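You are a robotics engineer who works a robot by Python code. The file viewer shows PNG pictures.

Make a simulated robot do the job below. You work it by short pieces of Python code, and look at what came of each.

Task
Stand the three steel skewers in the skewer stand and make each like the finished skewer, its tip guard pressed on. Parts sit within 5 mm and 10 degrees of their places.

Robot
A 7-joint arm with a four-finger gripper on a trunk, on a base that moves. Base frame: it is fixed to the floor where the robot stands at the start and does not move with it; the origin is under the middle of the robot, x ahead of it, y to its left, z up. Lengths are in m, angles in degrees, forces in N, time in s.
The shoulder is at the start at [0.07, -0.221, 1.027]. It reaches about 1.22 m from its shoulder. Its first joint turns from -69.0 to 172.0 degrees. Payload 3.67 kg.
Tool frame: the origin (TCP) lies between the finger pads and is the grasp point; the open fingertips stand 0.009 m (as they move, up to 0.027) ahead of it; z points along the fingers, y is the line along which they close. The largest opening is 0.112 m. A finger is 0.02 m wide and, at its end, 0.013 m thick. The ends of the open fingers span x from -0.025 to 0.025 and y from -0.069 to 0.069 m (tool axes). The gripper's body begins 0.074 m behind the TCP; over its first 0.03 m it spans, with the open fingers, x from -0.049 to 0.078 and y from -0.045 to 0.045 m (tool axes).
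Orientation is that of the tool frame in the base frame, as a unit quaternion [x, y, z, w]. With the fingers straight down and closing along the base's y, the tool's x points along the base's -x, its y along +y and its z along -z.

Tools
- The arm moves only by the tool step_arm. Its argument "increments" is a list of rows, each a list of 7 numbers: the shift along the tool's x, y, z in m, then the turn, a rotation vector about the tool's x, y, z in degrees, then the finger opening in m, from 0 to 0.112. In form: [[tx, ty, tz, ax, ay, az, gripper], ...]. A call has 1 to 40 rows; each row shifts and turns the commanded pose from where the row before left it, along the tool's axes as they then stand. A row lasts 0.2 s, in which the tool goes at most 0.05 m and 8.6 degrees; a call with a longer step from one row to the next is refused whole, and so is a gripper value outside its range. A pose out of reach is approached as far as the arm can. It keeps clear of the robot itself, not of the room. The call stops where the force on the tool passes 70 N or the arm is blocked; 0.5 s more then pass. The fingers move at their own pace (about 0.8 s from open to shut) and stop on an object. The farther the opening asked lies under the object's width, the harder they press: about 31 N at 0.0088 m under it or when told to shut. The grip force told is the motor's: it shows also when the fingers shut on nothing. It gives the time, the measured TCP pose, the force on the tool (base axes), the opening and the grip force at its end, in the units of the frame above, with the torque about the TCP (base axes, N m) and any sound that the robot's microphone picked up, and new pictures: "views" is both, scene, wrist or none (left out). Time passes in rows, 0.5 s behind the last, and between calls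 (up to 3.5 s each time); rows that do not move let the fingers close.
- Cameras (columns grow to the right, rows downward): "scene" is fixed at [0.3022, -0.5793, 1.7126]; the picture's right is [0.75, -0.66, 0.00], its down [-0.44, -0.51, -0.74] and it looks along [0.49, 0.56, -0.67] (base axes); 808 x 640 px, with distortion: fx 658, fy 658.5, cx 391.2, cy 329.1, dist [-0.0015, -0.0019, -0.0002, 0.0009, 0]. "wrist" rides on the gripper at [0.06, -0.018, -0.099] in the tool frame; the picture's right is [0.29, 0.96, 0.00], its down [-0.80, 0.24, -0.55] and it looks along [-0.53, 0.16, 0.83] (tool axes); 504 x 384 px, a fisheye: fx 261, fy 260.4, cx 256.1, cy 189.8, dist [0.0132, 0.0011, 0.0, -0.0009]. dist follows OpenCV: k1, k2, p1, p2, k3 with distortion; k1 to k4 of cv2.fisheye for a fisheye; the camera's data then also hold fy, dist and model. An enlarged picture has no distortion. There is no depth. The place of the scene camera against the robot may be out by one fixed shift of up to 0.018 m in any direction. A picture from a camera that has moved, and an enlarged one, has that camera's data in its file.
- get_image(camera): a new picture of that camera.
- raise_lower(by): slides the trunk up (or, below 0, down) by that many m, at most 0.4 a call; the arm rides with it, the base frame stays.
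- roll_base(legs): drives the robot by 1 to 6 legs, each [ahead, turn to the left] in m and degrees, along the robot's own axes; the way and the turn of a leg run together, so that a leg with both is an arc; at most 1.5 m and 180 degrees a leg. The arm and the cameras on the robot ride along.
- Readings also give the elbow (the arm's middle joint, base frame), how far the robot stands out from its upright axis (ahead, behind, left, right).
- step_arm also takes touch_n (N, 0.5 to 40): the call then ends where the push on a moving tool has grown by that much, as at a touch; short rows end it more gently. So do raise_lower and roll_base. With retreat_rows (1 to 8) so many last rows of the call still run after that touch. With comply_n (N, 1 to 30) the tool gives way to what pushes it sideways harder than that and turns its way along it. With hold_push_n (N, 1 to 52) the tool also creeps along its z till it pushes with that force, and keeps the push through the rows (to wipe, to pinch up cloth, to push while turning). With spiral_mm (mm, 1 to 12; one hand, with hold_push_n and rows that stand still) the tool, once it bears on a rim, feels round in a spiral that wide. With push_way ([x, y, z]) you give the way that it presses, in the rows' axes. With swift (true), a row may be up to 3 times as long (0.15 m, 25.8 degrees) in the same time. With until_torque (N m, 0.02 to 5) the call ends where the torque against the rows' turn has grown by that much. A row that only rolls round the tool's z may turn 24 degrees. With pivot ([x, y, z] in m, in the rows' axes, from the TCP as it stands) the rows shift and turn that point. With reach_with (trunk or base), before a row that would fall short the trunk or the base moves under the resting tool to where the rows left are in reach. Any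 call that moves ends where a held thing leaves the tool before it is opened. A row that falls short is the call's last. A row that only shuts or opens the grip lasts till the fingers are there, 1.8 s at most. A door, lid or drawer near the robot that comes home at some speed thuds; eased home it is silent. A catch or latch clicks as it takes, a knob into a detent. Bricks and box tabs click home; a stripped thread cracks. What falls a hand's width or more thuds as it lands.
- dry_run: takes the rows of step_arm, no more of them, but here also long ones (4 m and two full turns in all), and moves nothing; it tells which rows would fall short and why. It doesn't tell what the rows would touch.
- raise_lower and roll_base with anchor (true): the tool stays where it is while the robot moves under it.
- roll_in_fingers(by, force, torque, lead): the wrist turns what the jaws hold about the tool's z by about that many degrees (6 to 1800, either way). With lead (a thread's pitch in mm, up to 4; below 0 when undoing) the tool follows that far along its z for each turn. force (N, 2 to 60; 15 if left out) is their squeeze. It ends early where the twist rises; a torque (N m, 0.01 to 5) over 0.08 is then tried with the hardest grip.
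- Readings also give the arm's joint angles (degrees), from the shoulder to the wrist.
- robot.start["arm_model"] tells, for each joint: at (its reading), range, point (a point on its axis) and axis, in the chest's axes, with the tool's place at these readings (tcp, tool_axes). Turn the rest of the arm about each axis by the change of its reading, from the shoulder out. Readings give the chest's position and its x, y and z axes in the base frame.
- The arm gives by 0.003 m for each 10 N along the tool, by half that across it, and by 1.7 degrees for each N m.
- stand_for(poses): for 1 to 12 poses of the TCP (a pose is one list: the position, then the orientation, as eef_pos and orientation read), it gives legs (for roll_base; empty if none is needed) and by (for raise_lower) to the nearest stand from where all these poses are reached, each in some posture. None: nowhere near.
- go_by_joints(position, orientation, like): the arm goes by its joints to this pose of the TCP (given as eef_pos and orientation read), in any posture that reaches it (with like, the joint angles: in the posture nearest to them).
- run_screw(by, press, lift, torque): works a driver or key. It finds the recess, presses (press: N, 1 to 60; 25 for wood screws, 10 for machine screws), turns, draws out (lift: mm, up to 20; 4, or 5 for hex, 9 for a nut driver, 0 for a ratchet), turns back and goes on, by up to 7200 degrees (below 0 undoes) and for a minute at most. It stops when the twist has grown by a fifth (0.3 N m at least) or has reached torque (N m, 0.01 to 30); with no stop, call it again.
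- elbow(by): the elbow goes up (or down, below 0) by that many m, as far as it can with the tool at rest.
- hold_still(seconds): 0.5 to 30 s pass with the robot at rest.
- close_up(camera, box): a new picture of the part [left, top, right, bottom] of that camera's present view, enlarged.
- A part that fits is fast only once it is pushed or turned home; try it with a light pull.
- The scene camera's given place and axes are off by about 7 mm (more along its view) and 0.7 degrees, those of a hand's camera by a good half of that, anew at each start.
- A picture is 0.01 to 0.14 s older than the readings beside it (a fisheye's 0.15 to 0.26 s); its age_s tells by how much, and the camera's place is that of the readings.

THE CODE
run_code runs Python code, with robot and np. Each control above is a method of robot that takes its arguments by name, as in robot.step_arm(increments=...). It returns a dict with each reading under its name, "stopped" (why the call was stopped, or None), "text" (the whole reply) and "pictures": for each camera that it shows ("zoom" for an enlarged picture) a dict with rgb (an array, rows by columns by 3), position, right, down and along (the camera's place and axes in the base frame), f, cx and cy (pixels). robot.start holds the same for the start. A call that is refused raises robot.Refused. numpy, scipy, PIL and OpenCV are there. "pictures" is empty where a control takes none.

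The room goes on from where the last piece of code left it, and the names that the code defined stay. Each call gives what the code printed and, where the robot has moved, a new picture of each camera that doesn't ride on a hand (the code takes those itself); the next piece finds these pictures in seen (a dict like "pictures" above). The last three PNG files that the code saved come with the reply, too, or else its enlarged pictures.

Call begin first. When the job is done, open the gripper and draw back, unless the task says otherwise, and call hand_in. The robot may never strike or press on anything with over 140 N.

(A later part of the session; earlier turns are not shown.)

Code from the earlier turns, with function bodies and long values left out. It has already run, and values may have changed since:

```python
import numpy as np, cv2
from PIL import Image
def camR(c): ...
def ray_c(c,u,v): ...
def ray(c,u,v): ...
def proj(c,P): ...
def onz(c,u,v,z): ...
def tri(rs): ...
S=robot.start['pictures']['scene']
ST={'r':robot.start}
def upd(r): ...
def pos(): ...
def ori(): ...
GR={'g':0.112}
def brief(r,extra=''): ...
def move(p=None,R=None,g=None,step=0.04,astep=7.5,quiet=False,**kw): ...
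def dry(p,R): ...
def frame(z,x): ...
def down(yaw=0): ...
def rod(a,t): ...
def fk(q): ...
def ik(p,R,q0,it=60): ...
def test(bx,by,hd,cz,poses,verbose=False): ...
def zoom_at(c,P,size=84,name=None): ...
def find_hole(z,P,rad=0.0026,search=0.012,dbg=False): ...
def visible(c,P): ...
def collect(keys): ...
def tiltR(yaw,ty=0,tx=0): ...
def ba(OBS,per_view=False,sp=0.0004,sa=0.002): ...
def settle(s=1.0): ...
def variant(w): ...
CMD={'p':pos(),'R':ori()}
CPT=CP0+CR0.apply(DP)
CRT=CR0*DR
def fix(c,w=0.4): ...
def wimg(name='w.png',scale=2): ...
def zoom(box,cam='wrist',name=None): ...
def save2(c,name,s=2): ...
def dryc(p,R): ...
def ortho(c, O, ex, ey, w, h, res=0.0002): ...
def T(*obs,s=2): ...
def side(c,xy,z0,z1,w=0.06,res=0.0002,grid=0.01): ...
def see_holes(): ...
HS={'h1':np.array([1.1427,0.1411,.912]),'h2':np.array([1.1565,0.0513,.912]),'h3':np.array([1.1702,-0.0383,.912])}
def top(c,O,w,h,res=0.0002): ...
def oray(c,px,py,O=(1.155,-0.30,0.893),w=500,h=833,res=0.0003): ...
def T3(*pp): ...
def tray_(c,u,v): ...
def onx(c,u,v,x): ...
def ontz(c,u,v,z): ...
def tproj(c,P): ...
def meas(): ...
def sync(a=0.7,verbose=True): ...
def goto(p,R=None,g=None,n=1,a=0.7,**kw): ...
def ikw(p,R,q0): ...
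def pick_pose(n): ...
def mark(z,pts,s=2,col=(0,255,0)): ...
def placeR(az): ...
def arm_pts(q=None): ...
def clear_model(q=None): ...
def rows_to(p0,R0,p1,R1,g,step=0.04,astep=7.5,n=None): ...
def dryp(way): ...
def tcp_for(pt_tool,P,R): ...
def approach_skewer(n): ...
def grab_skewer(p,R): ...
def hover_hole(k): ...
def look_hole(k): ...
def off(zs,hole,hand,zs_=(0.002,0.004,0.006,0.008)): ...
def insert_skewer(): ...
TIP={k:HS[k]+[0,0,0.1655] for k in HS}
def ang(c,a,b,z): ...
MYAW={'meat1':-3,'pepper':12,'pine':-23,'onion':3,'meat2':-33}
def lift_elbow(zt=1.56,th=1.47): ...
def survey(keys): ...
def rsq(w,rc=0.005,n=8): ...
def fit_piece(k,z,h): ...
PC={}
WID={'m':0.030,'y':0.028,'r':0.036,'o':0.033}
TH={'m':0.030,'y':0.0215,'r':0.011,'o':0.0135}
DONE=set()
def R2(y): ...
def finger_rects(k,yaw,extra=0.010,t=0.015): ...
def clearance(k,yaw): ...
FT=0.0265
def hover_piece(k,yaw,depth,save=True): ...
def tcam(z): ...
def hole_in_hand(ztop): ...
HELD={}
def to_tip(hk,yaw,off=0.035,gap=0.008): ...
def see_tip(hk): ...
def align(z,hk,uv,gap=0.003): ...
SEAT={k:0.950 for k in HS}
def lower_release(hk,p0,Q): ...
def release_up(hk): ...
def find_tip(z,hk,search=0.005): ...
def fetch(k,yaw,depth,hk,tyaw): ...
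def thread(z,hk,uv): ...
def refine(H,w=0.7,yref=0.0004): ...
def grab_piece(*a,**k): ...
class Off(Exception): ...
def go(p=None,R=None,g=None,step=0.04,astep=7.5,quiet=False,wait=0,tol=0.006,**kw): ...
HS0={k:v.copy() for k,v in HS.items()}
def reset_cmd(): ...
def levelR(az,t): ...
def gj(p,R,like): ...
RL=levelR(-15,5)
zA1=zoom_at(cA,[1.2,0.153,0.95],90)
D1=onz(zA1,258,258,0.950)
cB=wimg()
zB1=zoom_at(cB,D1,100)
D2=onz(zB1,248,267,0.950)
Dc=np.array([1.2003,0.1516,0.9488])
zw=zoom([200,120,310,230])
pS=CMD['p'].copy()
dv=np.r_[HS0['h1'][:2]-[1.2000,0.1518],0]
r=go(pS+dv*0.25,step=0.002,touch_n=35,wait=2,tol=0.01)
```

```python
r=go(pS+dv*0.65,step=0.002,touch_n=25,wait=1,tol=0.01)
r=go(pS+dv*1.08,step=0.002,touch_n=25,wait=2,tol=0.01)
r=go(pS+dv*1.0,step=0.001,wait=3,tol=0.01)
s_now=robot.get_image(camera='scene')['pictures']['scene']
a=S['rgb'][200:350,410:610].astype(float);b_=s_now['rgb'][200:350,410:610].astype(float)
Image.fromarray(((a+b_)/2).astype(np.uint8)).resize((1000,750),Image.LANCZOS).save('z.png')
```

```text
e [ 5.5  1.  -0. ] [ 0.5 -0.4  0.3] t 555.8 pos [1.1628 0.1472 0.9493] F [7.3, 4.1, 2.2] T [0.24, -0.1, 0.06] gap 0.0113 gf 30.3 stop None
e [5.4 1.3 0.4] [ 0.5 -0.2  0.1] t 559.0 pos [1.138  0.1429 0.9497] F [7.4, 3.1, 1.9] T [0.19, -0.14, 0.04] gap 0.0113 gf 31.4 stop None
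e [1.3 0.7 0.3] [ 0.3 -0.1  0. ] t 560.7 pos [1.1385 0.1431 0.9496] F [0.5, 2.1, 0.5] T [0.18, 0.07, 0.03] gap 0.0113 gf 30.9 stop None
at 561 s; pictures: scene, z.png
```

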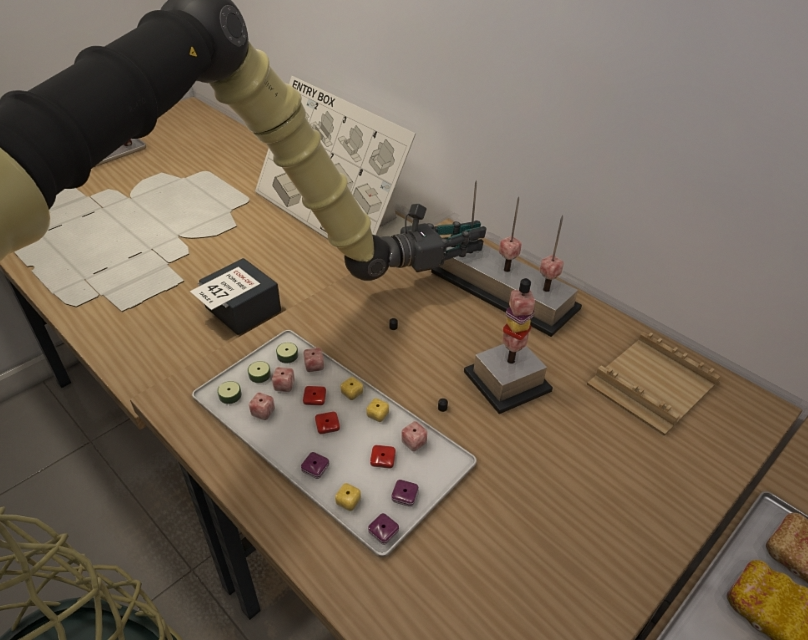

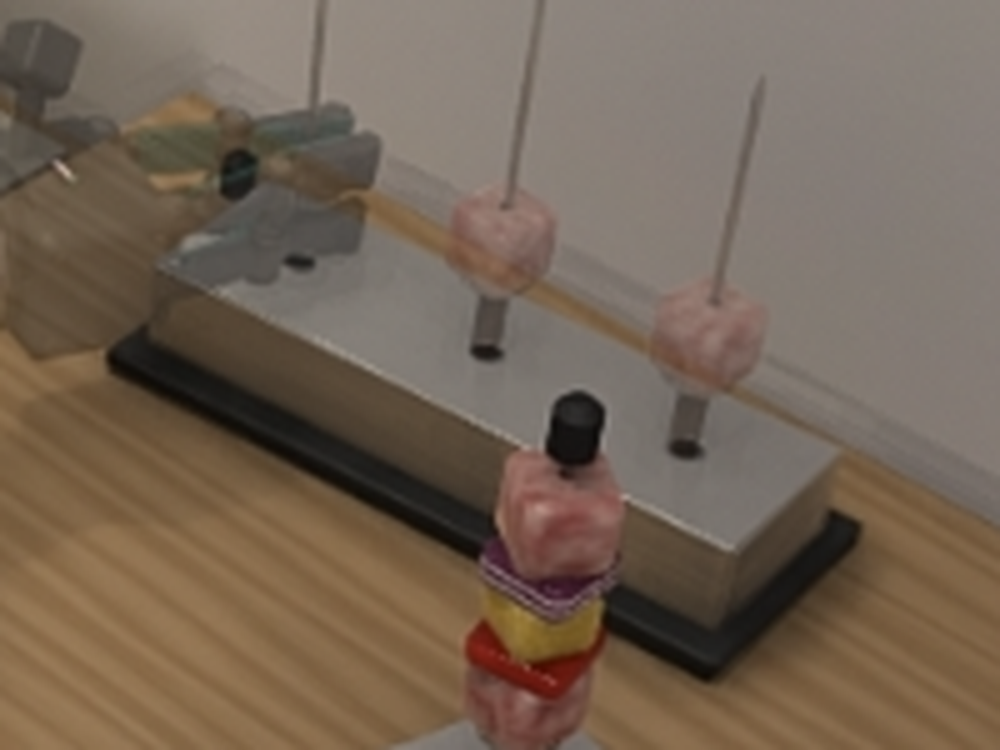

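```python
go(g=0.042,wait=5)
zt_=RL.apply([0,0,1])
r=go(CMD['p']-zt_*0.06,step=0.006,touch_n=4,wait=2);assert not r['stopped']
settle(0.5);sync(1.0)
cA=wimg()
go([1.06,0.16,1.10],quiet=True)
go([1.02,0.15,1.25],quiet=True)
r=go([0.95,0.08,1.25],down(0),astep=6,wait=3);print(r['joint angles'],r['elbow'])
settle(1);sync(1.0)
TV={k:[] for k in HS};ims=[]
for k in ['h1','h2','h3']:
    row=[]
    for offs in ([0.03,0,0.05],[-0.01,0.0,0.05]):
        p=TIP[k]-down(0).apply(offs)
        go([p[0],p[1],CMD['p'][2]],quiet=True) if CMD['p'][2]>1.2 else None
        go(p,wait=5,step=0.02,quiet=True);c=sync(0.5)
        z=zoom_at(c,TIP[k],40);uv,sc=find_tip(z,k,0.008);TV[k].append((z,uv))
        im=z['rgb'].copy();cv2.circle(im,uv,14,(0,255,0),1);row.append(im)
        print(k,uv,round(sc,1),onz(z,*uv,1.0775))
    ims.append(np.vstack(row))
Image.fromarray(np.hstack(ims)).save('tip.png')
```

```text
e [ 0.8 -0.5 -0.4] [ 0.1 -0.4  0. ] t 562.7 pos [1.138  0.1419 0.9489] F [0.1, -0.9, -0.6] T [-0.01, 0.0, 0.02] gap 0.0416 gf 0.0 stop None
e [ 1.   0.8 -1.5] [ 0.1 -0.2 -0. ] t 565.7 pos [1.0805 0.1587 0.9531] F [0.0, -0.3, -0.5] T [0.03, 0.0, 0.03] gap 0.0416 gf 0.1 stop None
sync [ 1.1  1.4 -0.6] [ 0.06 -0.26 -0.03]
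e [ 1.  -1.8 -0.1] [ 0.   0.2 -0.1] t 577.4 pos [0.951  0.0782 1.2499] F [-0.2, 0.1, 0.1] T [-0.03, 0.01, -0.02] gap 0.0416 gf 0.0 stop None
[152.1, 31.4, -4.8, 98.8, -32.0, -52.4, 30.6] [0.6009, -0.1026, 1.7437]
sync [ 1.2 -1.9 -0.2] [-0.05  0.23 -0.12]
sync [ 0.5 -0.6 -0.7] [ 0.07  0.04 -0.1 ]
h1 (261, 289) 28.8 [1.145  0.1429 1.0775]
sync [ 0.2 -0.5 -1.2] [ 0.06  0.02 -0.06]
h1 (251, 286) 6.8 [1.1455 0.1421 1.0775]
sync [-0.4 -0.5  1. ] [ 0.02 -0.02 -0.02]
h2 (275, 263) 24.6 [1.1564 0.0534 1.0775]
sync [-0.   0.9  0.4] [0.02 0.01 0.  ]
h2 (277, 264) 7.0 [1.1565 0.054  1.0775]
sync [ 0.5 -0.3  0. ] [0.   0.03 0.02]
h3 (289, 251) 26.6 [ 1.1685 -0.0356  1.0775]
sync [-0.3 -0.3  0.8] [ 0.01 -0.03 -0.05]
h3 (282, 248) 9.7 [ 1.169  -0.0359  1.0775]
at 597 s; pictures: scene, w.png, tip.png
```

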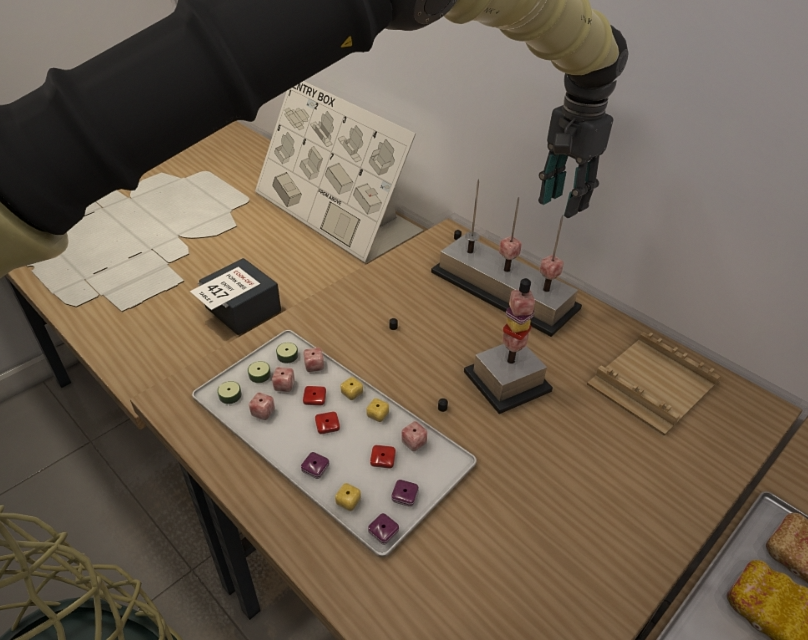

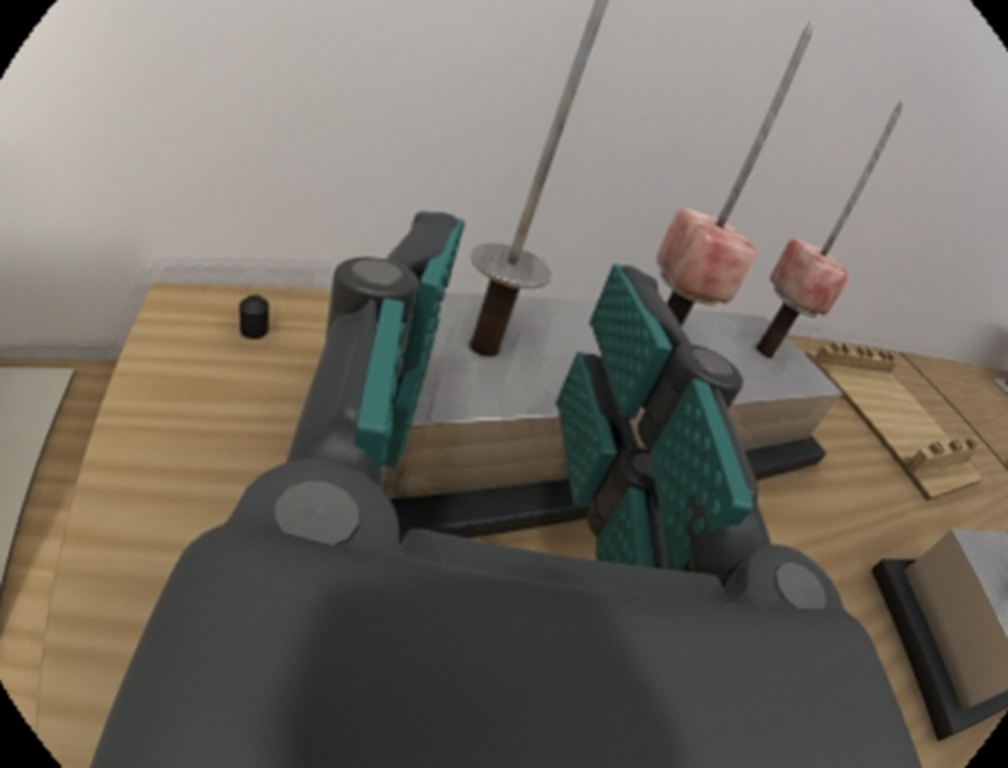

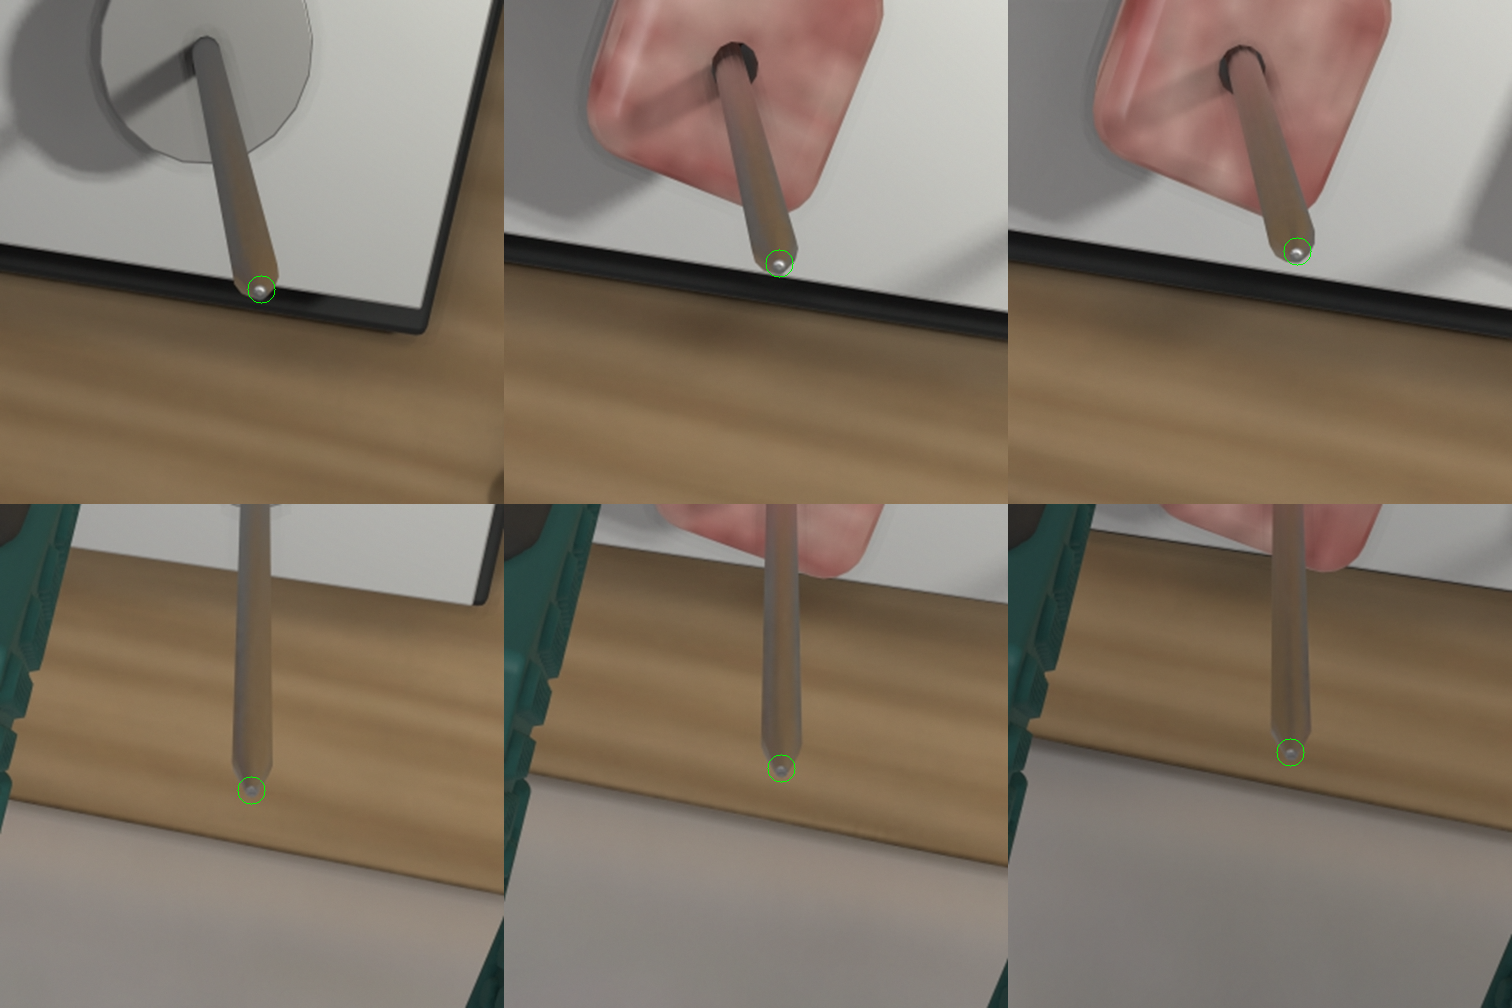

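```python
for k,xy in dict(h1=(1.1448,0.1425),h2=(1.1565,0.0537),h3=(1.169,-0.0357)).items():
    HS[k]=np.array([*xy,0.912]);TIP[k]=np.array([*xy,1.0775])
_fh=find_hole
def find_hole(z,P,rad=0.0026,search=0.012):
    im=z['rgb'].astype(np.float32);cands=[]
    chans=[im.max(2),im[...,1],255*im[...,1]/(im[...,0]+im[...,1]+10)*2,255-np.clip(255*im[...,1]/(im[...,0]+im[...,1]+10)*2,0,255),(im[...,0]-im[...,1])*2+50]
    for ch in chans:
        z2=dict(z);z2['rgb']=ch[...,None]
        try: h=_fh(z2,P,rad,search)
        except Exception: h=None
        if h and 1.5*rad<h['ax'][0]<2.5*rad and 1.9*rad<h['ax'][1]<2.9*rad: cands.append(h)
    if not cands: return None
    return min(cands,key=lambda h:h['res'])
def hover_piece(k,yaw,depth,save=True):
    P=PC[k]['P'];R=down(yaw);zg=P[2]-depth+FT
    go([max(P[0],0.70),P[1],zg+0.10],R,g=WID[k[0]]+0.010,quiet=True);lift_elbow(th=1.4)
    if P[0]<0.70: go([0.5*(P[0]+0.70),P[1],zg+0.05],R,quiet=True)
    r=go([P[0],P[1],zg+0.035],R,step=0.02,wait=5,quiet=True);c=sync(0.8)
    z=zoom_at(c,P,84);h=find_hole(z,P,search=0.007)
    save2(dict(rgb=mark(z,[h['uv']] if h else [])),'z.png',1)
    assert h and h['res']<0.06,h
    d=CMD['R'].apply(CRT.apply(ray_c(z,*h['uv'])));o=CMD['p']+CMD['R'].apply(CPT);Q=o+d*(P[2]-o[2])/d[2]
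    print(k,'seen',Q,'vs survey',((Q-P)*1e3).round(1),'res',round(h['res'],3),ST['r']['joint angles'],ST['r']['elbow'])
    assert np.linalg.norm(Q-P)<0.004
    return np.array([Q[0],Q[1],zg]),R
def hole_in_hand(ztop):
    c=tcam(wimg(None));P=np.array([0,0,ztop]);z=tcam(zoom_at(c,P,100));h=find_hole(z,P,search=0.004)
    save2(dict(rgb=mark(z,[h['uv']] if h else [])),'z.png',1)
    assert h and h['res']<0.06,h
    return onz(z,*h['uv'],ztop),z,h
def grab_piece(k,pg,Rg,depth,squeeze=0.004):
    r=go(pg,Rg,step=0.006,touch_n=4,wait=2,quiet=True); assert not r['stopped']
    r=go(g=WID[k[0]]-squeeze,wait=5)
    assert abs(r['finger_gap']-WID[k[0]])<0.004 and r['grip_force']>4
    r=go(pg+[0,0,0.035],step=0.006,quiet=True)
    HELD.update(k=k,depth=depth,g=GR['g']);DONE.add(k)
    if pg[0]<0.70: go([0.5*(pg[0]+0.70),pg[1],pg[2]+0.055],quiet=True)
    r=go([max(pg[0],0.70),pg[1],pg[2]+0.10],wait=3,quiet=True)
    assert abs(r['finger_gap']-WID[k[0]])<0.004 and r['grip_force']>4
    H,z,h=hole_in_hand(FT-depth);HELD['H']=refine(H);print('hole in hand',(H*1e3).round(2),'->',(HELD['H']*1e3).round(2),np.round(h['ax'],4),round(h['res'],3))
    assert np.linalg.norm(H[:2])<0.003
zt,uv=fetch('m6',0,0.013,'h1',MYAW['meat1'])
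```

```text
sync [0.2 1.7 1.2] [ 0.14 -0.14 -0.26]
m6 seen [ 0.7622 -0.1146  0.895 ] vs survey [-2.8  0.4  0. ] res 0.008 [137.8, 39.0, -27.5, 120.3, -49.7, -7.6, 33.4] [0.6748, -0.1396, 1.6395]
e [ 0.3 -1.   0.8] [-0.1  0.3  0.2] t 608.2 pos [ 0.7625 -0.1156  0.9093] F [1.0, -0.2, 0.5] T [0.05, -0.04, -0.05] gap 0.0313 gf 15.3 stop None
hole in hand [ 0.03  0.71 13.5 ] -> [ 0.72  0.49 12.18] [0.0051 0.0057] 0.008
sync [ 0.1  1.3 -3. ] [-0.    0.09  0.56]
[116.3, 28.0, 7.8, 53.4, -21.7, -62.9, 20.9] [0.7473, 0.0168, 1.5379]
expected px [[257.2349 253.4273]]
tip found (256, 265) 28.7
at 622 s; pictures: scene, z.png, tip.png
```

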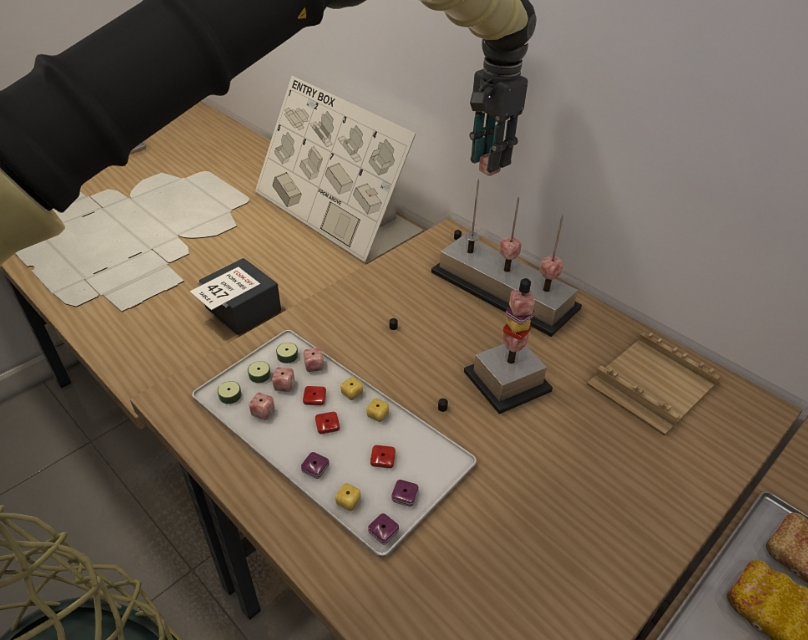

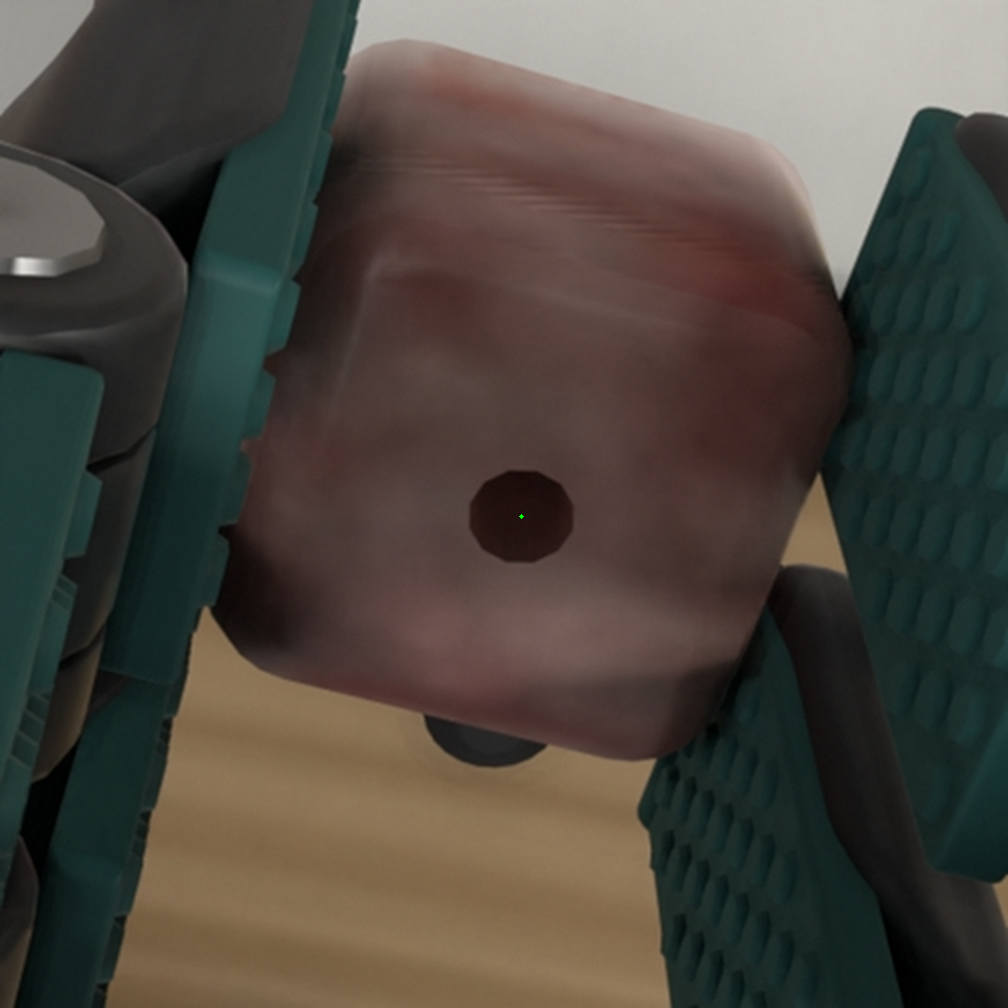

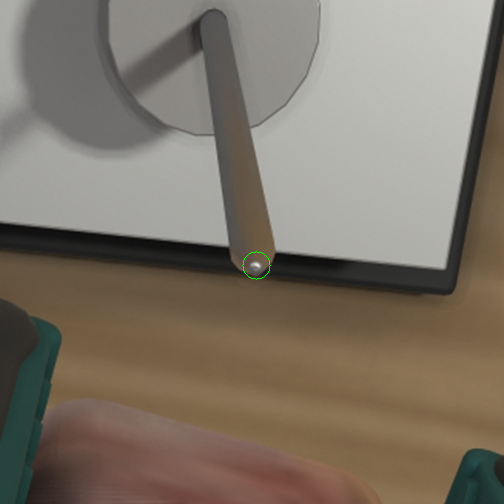

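```python
_gp=grab_piece
def grab_piece(k,pg,Rg,depth,squeeze=0.004):
    r=go(pg,Rg,step=0.005,touch_n=3,wait=2,quiet=True)
    if r['stopped']:
        dz=pos()[2]-pg[2];print('touched',dz);assert dz<0.003
        pg=pg+[0,0,dz+0.0012];depth-=dz+0.0012;go(pg,Rg,wait=2,quiet=True)
    _gp(k,pg,Rg,depth,squeeze)
if thread(zt,'h1',uv):
    zt,uv=fetch('r3',42,0.009,'h3',MYAW['pepper'])
```

```text
tip [1.1457 0.1426 1.0775] vs hole [0.9 0.1]
e [-0.2  0.6 -0.4] [0.  0.2 0. ] t 626.6 pos [1.1462 0.1427 1.1073] F [-0.7, -0.2, 0.2] T [-0.03, 0.04, -0.02] gap 0.0313 gf 15.7 stop None
e [-0.2 -0.6 -1.3] [0.  0.2 0. ] t 631.4 pos [1.1458 0.1414 1.0062] F [0.1, 0.1, -1.0] T [-0.01, 0.04, 0.0] gap 0.0313 gf 15.5 stop None
bottom above seat mm 14.0
sync [ 1.1  1.6 -0.1] [-0.14  0.14 -0.26]
r3 seen [ 0.7051 -0.1075  0.8752] vs survey [ 0.5 -0.   0. ] res 0.016 [129.9, 30.0, -30.6, 126.9, -65.9, 7.0, 12.4] [0.7028, -0.0488, 1.6266]
e [-0.3  0.9 -1.1] [-0.1  0.2 -0.3] t 649.5 pos [ 0.7048 -0.1066  0.8916] F [-1.0, 0.5, 0.0] T [0.04, 0.0, 0.0] gap 0.0353 gf 9.7 stop None
hole in hand [-0.13  0.59 17.5 ] -> [ 0.3   0.46 16.67] [0.0053 0.0056] 0.022
sync [-1.3  1.  -0.5] [ 0.05  0.04 -0.01]
[115.6, 35.4, -0.6, 48.6, -15.6, -63.6, -8.0] [0.75, -0.0521, 1.5197]
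expected px [[251.1319 262.8992]]
tip found (259, 257) 22.4
at 663 s; pictures: scene, zw.png, z.png, tip.png
```

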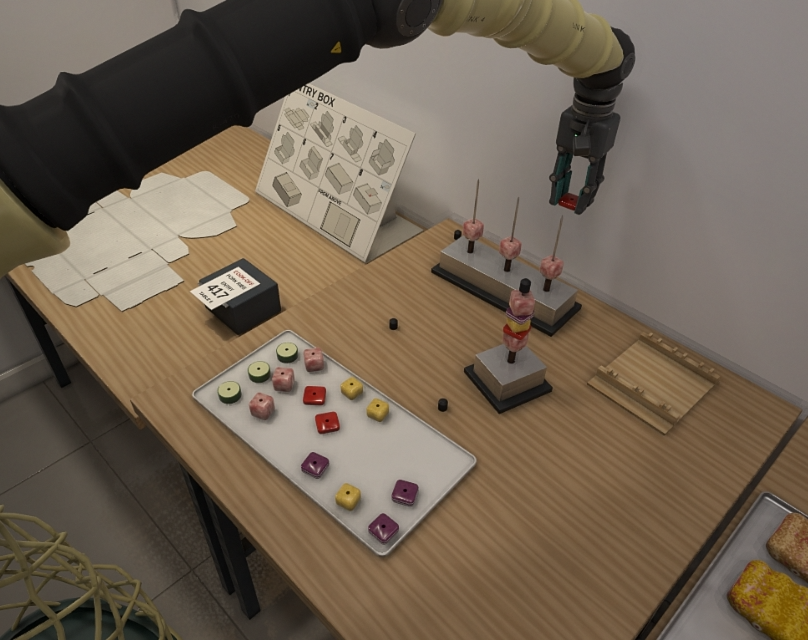

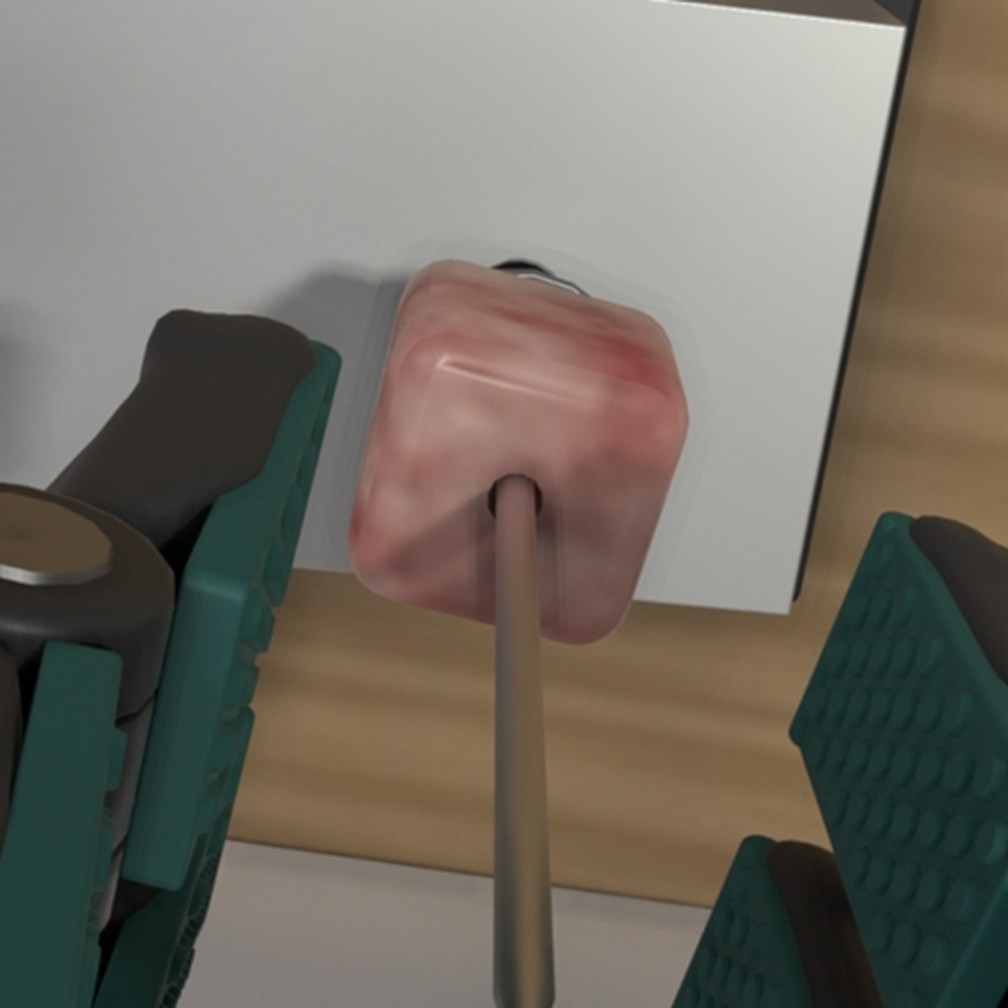

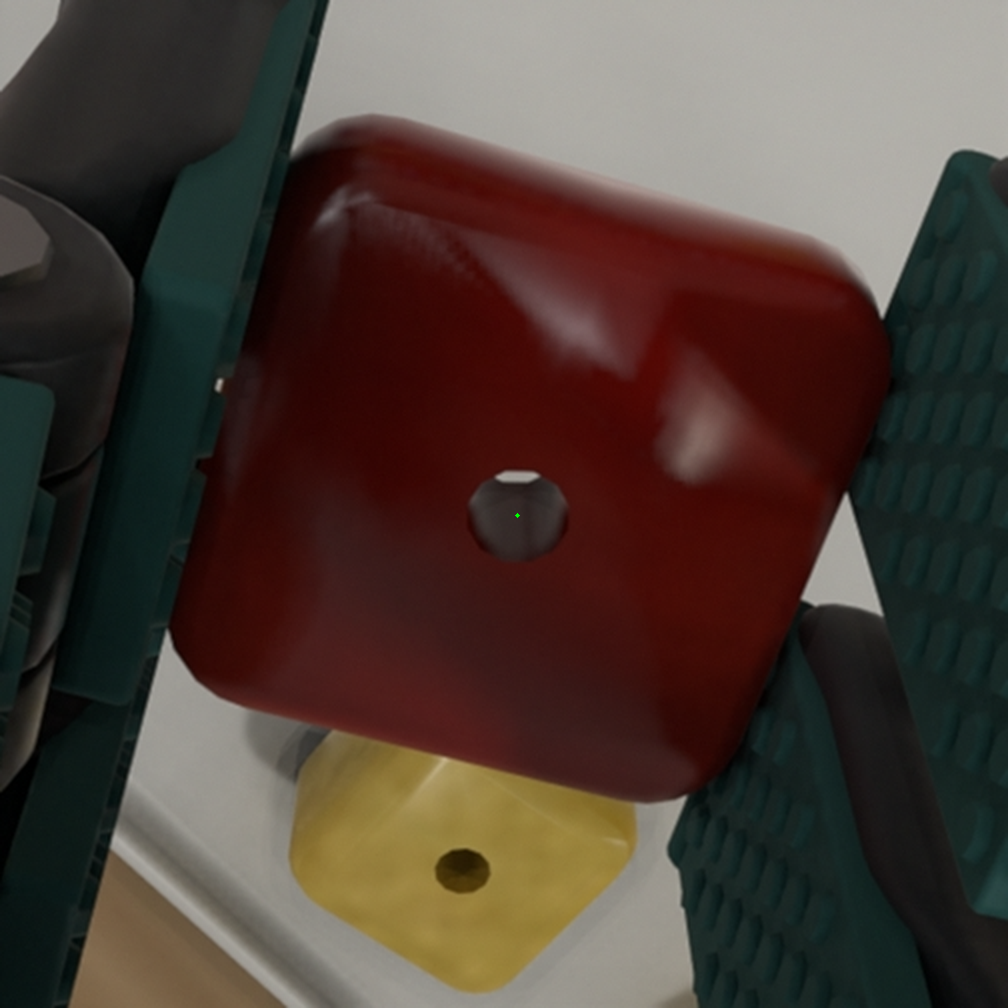

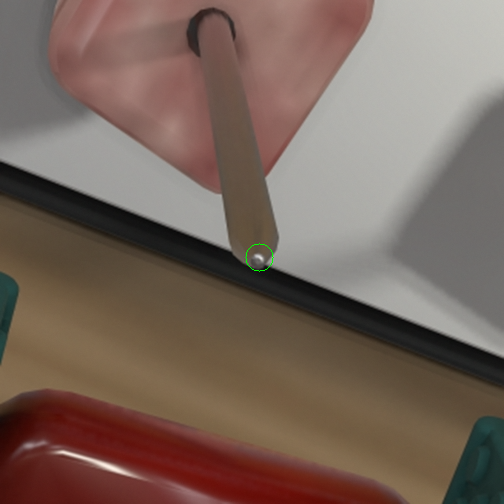

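```python
if thread(zt,'h3',uv):
    zt,uv=fetch('r2',63,0.009,'h2',MYAW['pepper'])
```

```text
tip [ 1.1683 -0.0354  1.0775] vs hole [-0.7  0.3]
e [ 0.8 -0.3  0.9] [-0.   0.1 -0.1] t 668.4 pos [ 1.1695 -0.0361  1.0941] F [-0.2, -0.3, 0.9] T [0.01, -0.03, -0.01] gap 0.0353 gf 9.8 stop None
e [-0.8 -1.1 -0.4] [-0.   0.1 -0.1] t 672.6 pos [ 1.1682 -0.037   1.0083] F [0.7, 0.4, -0.1] T [0.01, 0.0, -0.02] gap 0.0353 gf 9.6 stop stopped in row 19: the force on the tool changed by as much as was asked; the commanded pose now lies on the row's line, as far along as the tool got
bottom above seat mm 0.6
sync [ 1.9 -0.8  0.2] [-0.01  0.02  0.22]
r2 seen [0.6786 0.001  0.8752] vs survey [-0.2 -0.2  0. ] res 0.011 [125.0, 17.8, -22.2, 131.5, -46.7, 11.7, -14.2] [0.7092, 0.073, 1.625]
e [-1.4  1.7  0.1] [ 0.   0.  -0.1] t 690.4 pos [0.6772 0.0027 0.8928] F [-1.0, -0.5, 0.9] T [-0.04, -0.02, 0.0] gap 0.0352 gf 9.4 stop None
hole in hand [-0.62  0.61 17.5 ] -> [-0.16  0.46 16.61] [0.0049 0.0057] 0.031
sync [-0.9 -1.4  0.2] [0.21 0.02 0.04]
[116.0, 29.7, -0.6, 52.3, -13.6, -61.4, -3.0] [0.7509, -0.0003, 1.534]
expected px [[266.4718 262.7278]]
tip found (265, 259) 24.3
at 706 s; pictures: scene, zw.png, z.png, tip.png
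```

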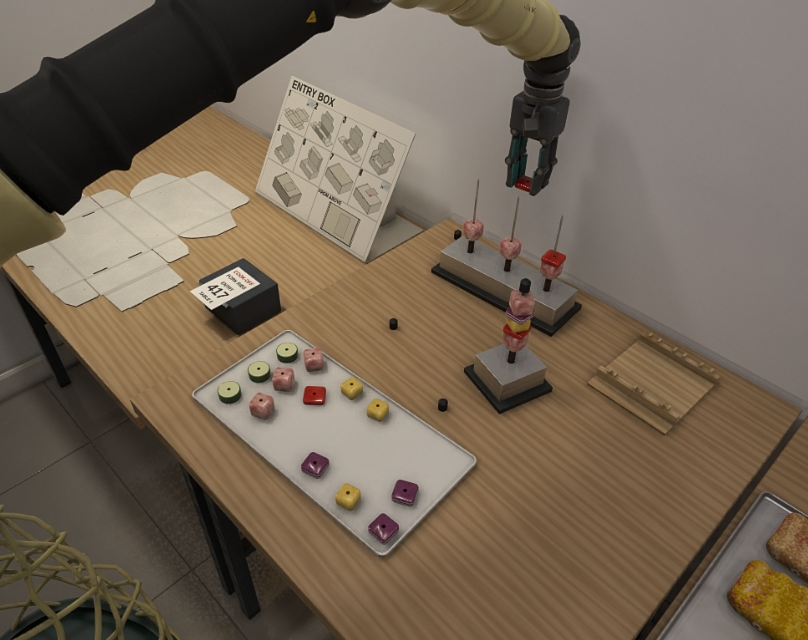

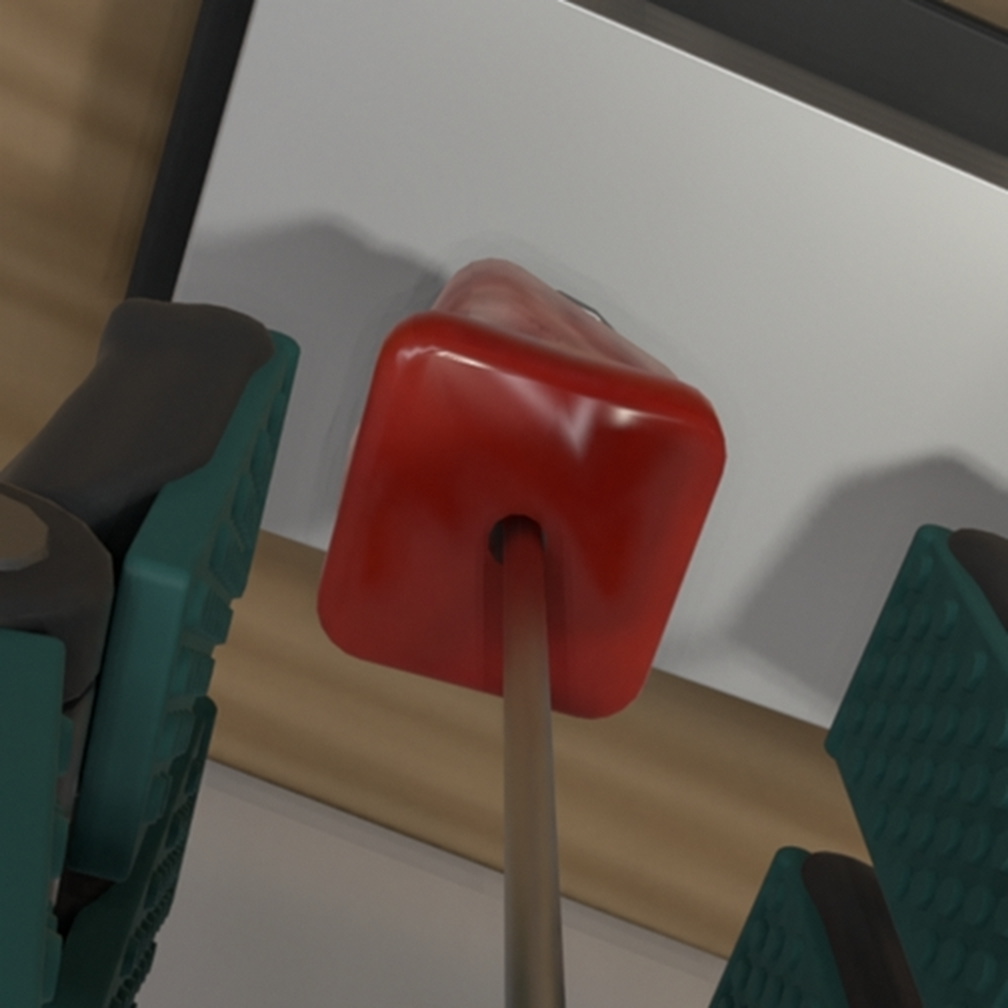

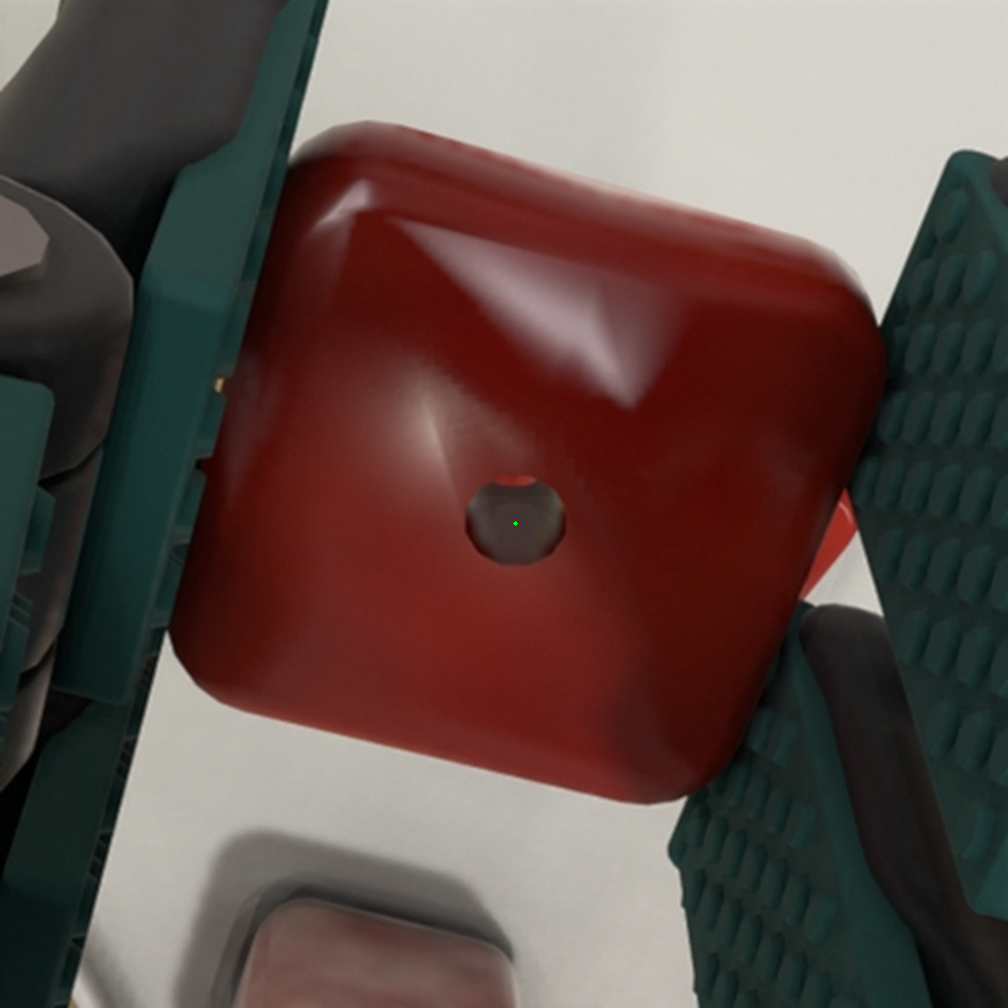

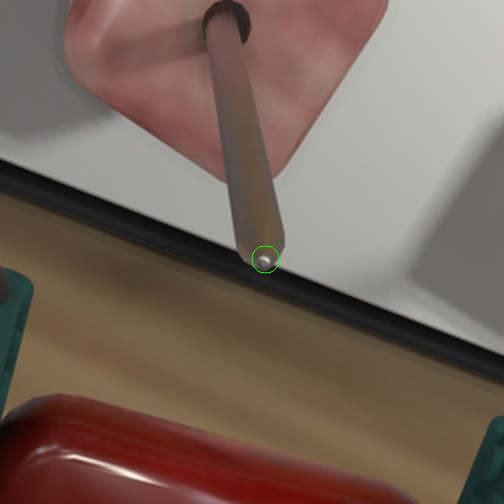

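```python
for k in ['r1','y1','y2']:
    y=PC[k]['yaw'];y2=y-90 if y>0 else y+90
    print(k,y,clearance(k,y),y2,clearance(k,y2))
if thread(zt,'h2',uv):
    zt,uv=fetch('y1',5.5,0.011,'h3',MYAW['pine'])
```

```text
r1 -43.0 (15.4, 'm2') 47.0 (3.6, 'm2')
y1 5.5 (2.8, 'r1') -84.5 (2.0, 'r1')
y2 19.5 (12.5, 'y1') -70.5 (21.5, 'y1')
tip [1.1563 0.0535 1.0775] vs hole [-0.2 -0.2]
e [ 0.5 -0.7  0.4] [ 0.2 -0.1  0. ] t 710.6 pos [1.1567 0.0523 1.0935] F [0.2, 0.1, 0.2] T [0.02, 0.0, 0.01] gap 0.0352 gf 8.9 stop None
e [-0.2  1.7 -0. ] [0.1 0.  0.1] t 714.9 pos [1.1561 0.0548 1.0086] F [0.3, -1.1, 1.5] T [0.01, 0.01, 0.03] gap 0.0352 gf 8.6 stop stopped in row 19: the force on the tool changed by as much as was asked; the commanded pose now lies on the row's line, as far along as the tool got
bottom above seat mm 1.0
sync [-0.3 -1.5  1.2] [-0.3   0.02  0.07]
y1 seen [0.7507 0.0305 0.887 ] vs survey [-0.3 -0.   0. ] res 0.009 [128.4, 22.7, -16.7, 123.5, -18.5, -1.7, 15.0] [0.7043, 0.0271, 1.6417]
e [1.  1.  0.4] [ 0.2 -0.1 -0.1] t 731.6 pos [0.7517 0.0315 0.9029] F [-0.3, 0.7, 0.9] T [0.01, 0.0, 0.0] gap 0.0291 gf 15.8 stop None
hole in hand [ 0.06  0.68 15.5 ] -> [ 0.67  0.48 14.31] [0.0051 0.0057] 0.009
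sync [ 1.1 -1.5 -0.4] [ 0.07 -0.14  0.05]
[115.7, 31.7, -11.6, 49.0, -2.7, -62.6, 20.6] [0.7505, -0.0294, 1.5315]
expected px [[238.1809 258.093 ]]
tip found (242, 258) 24.7
at 745 s; pictures: scene, zw.png, z.png, tip.png
```

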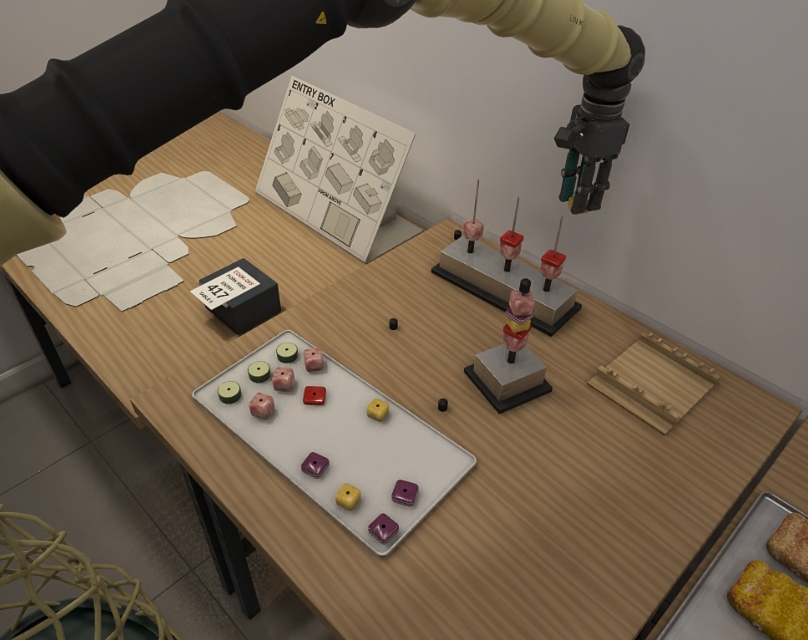

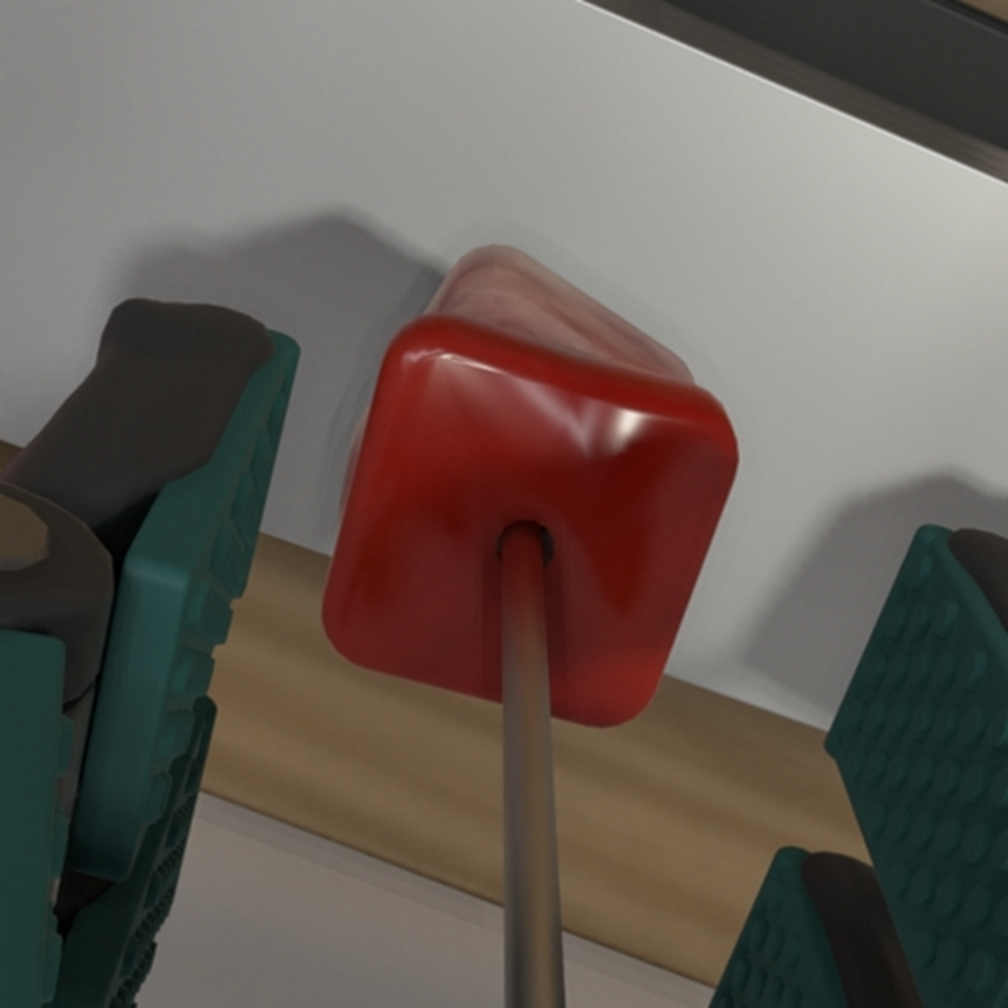

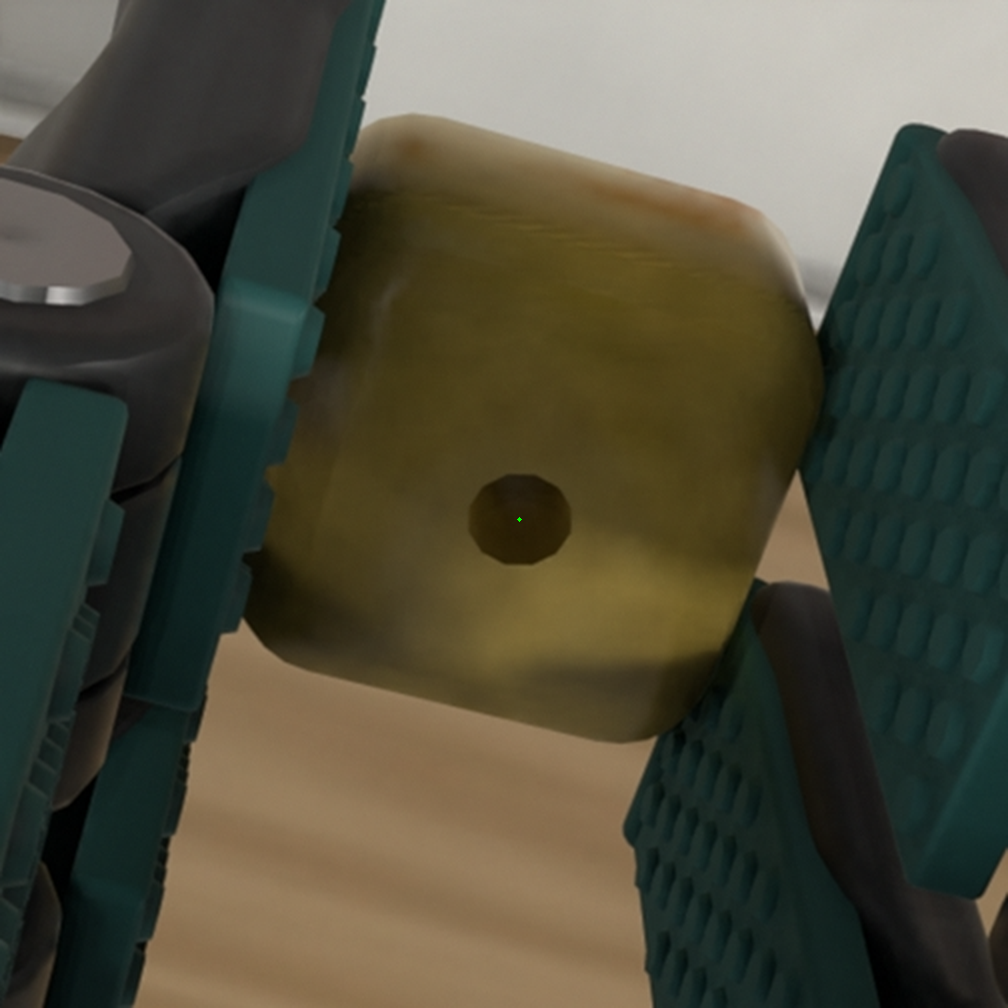

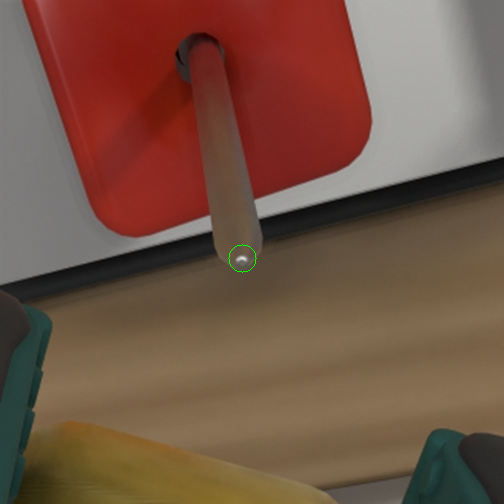

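```python
def lower_release(hk,p0,Q):
    k=HELD['k'];zb=HELD['H'][2]+TH[k[0]]
    zend=max(1.0775-0.074+0.004,SEAT[hk]+zb+0.0025)
    pe=np.array([*(p0[:2]+(HS[hk][:2]-Q[:2])*0.5),zend])
    r=go(pe,step=0.004,touch_n=3,wait=2)
    print('bottom above seat mm',round((pos()[2]-zb-SEAT[hk])*1e3,1))
    return r
if thread(zt,'h3',uv):
    zt,uv=fetch('r1',-43,0.009,'h1',MYAW['pepper'])
```

```text
tip [ 1.169  -0.0354  1.0775] vs hole [0.  0.3]
e [ 0.5  1.3 -1.5] [0.4 0.2 0.2] t 749.9 pos [ 1.17   -0.0348  1.0998] F [0.2, 0.7, 0.1] T [0.02, -0.01, 0.01] gap 0.0291 gf 15.0 stop None
e [1.2 0.3 0.4] [0.4 0.2 0.2] t 754.6 pos [ 1.1706 -0.036   1.0297] F [0.3, -0.3, 0.4] T [-0.03, -0.03, 0.01] gap 0.0291 gf 14.8 stop stopped in row 21: the force on the tool changed by as much as was asked; the commanded pose now lies on the row's line, as far along as the tool got
bottom above seat mm 2.9
sync [-1.1  1.4 -0.4] [-0.09  0.01 -0.07]
r1 seen [0.6981 0.0616 0.8752] vs survey [1.3 0.1 0. ] res 0.012 [126.0, 19.7, -13.1, 129.2, 7.6, 5.6, 41.8] [0.7063, 0.0582, 1.6273]
e [-0.5  0.4 -1.2] [-0.1  0.1 -0.1] t 772.3 pos [0.6976 0.062  0.8915] F [0.2, 0.1, 0.9] T [-0.01, 0.01, 0.02] gap 0.0352 gf 9.8 stop None
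hole in hand [ 0.13  0.74 17.5 ] -> [ 0.89  0.5  16.02] [0.0052 0.0057] 0.03
sync [ 0.3 -1.9 -2.4] [ 0.04 -0.1   0.01]
[115.1, 24.2, 1.0, 53.4, -12.7, -60.3, 2.5] [0.7471, 0.0502, 1.5439]
expected px [[259.4592 257.0447]]
tip found (249, 261) 30.4
at 787 s; pictures: scene, zw.png, z.png, tip.png
```

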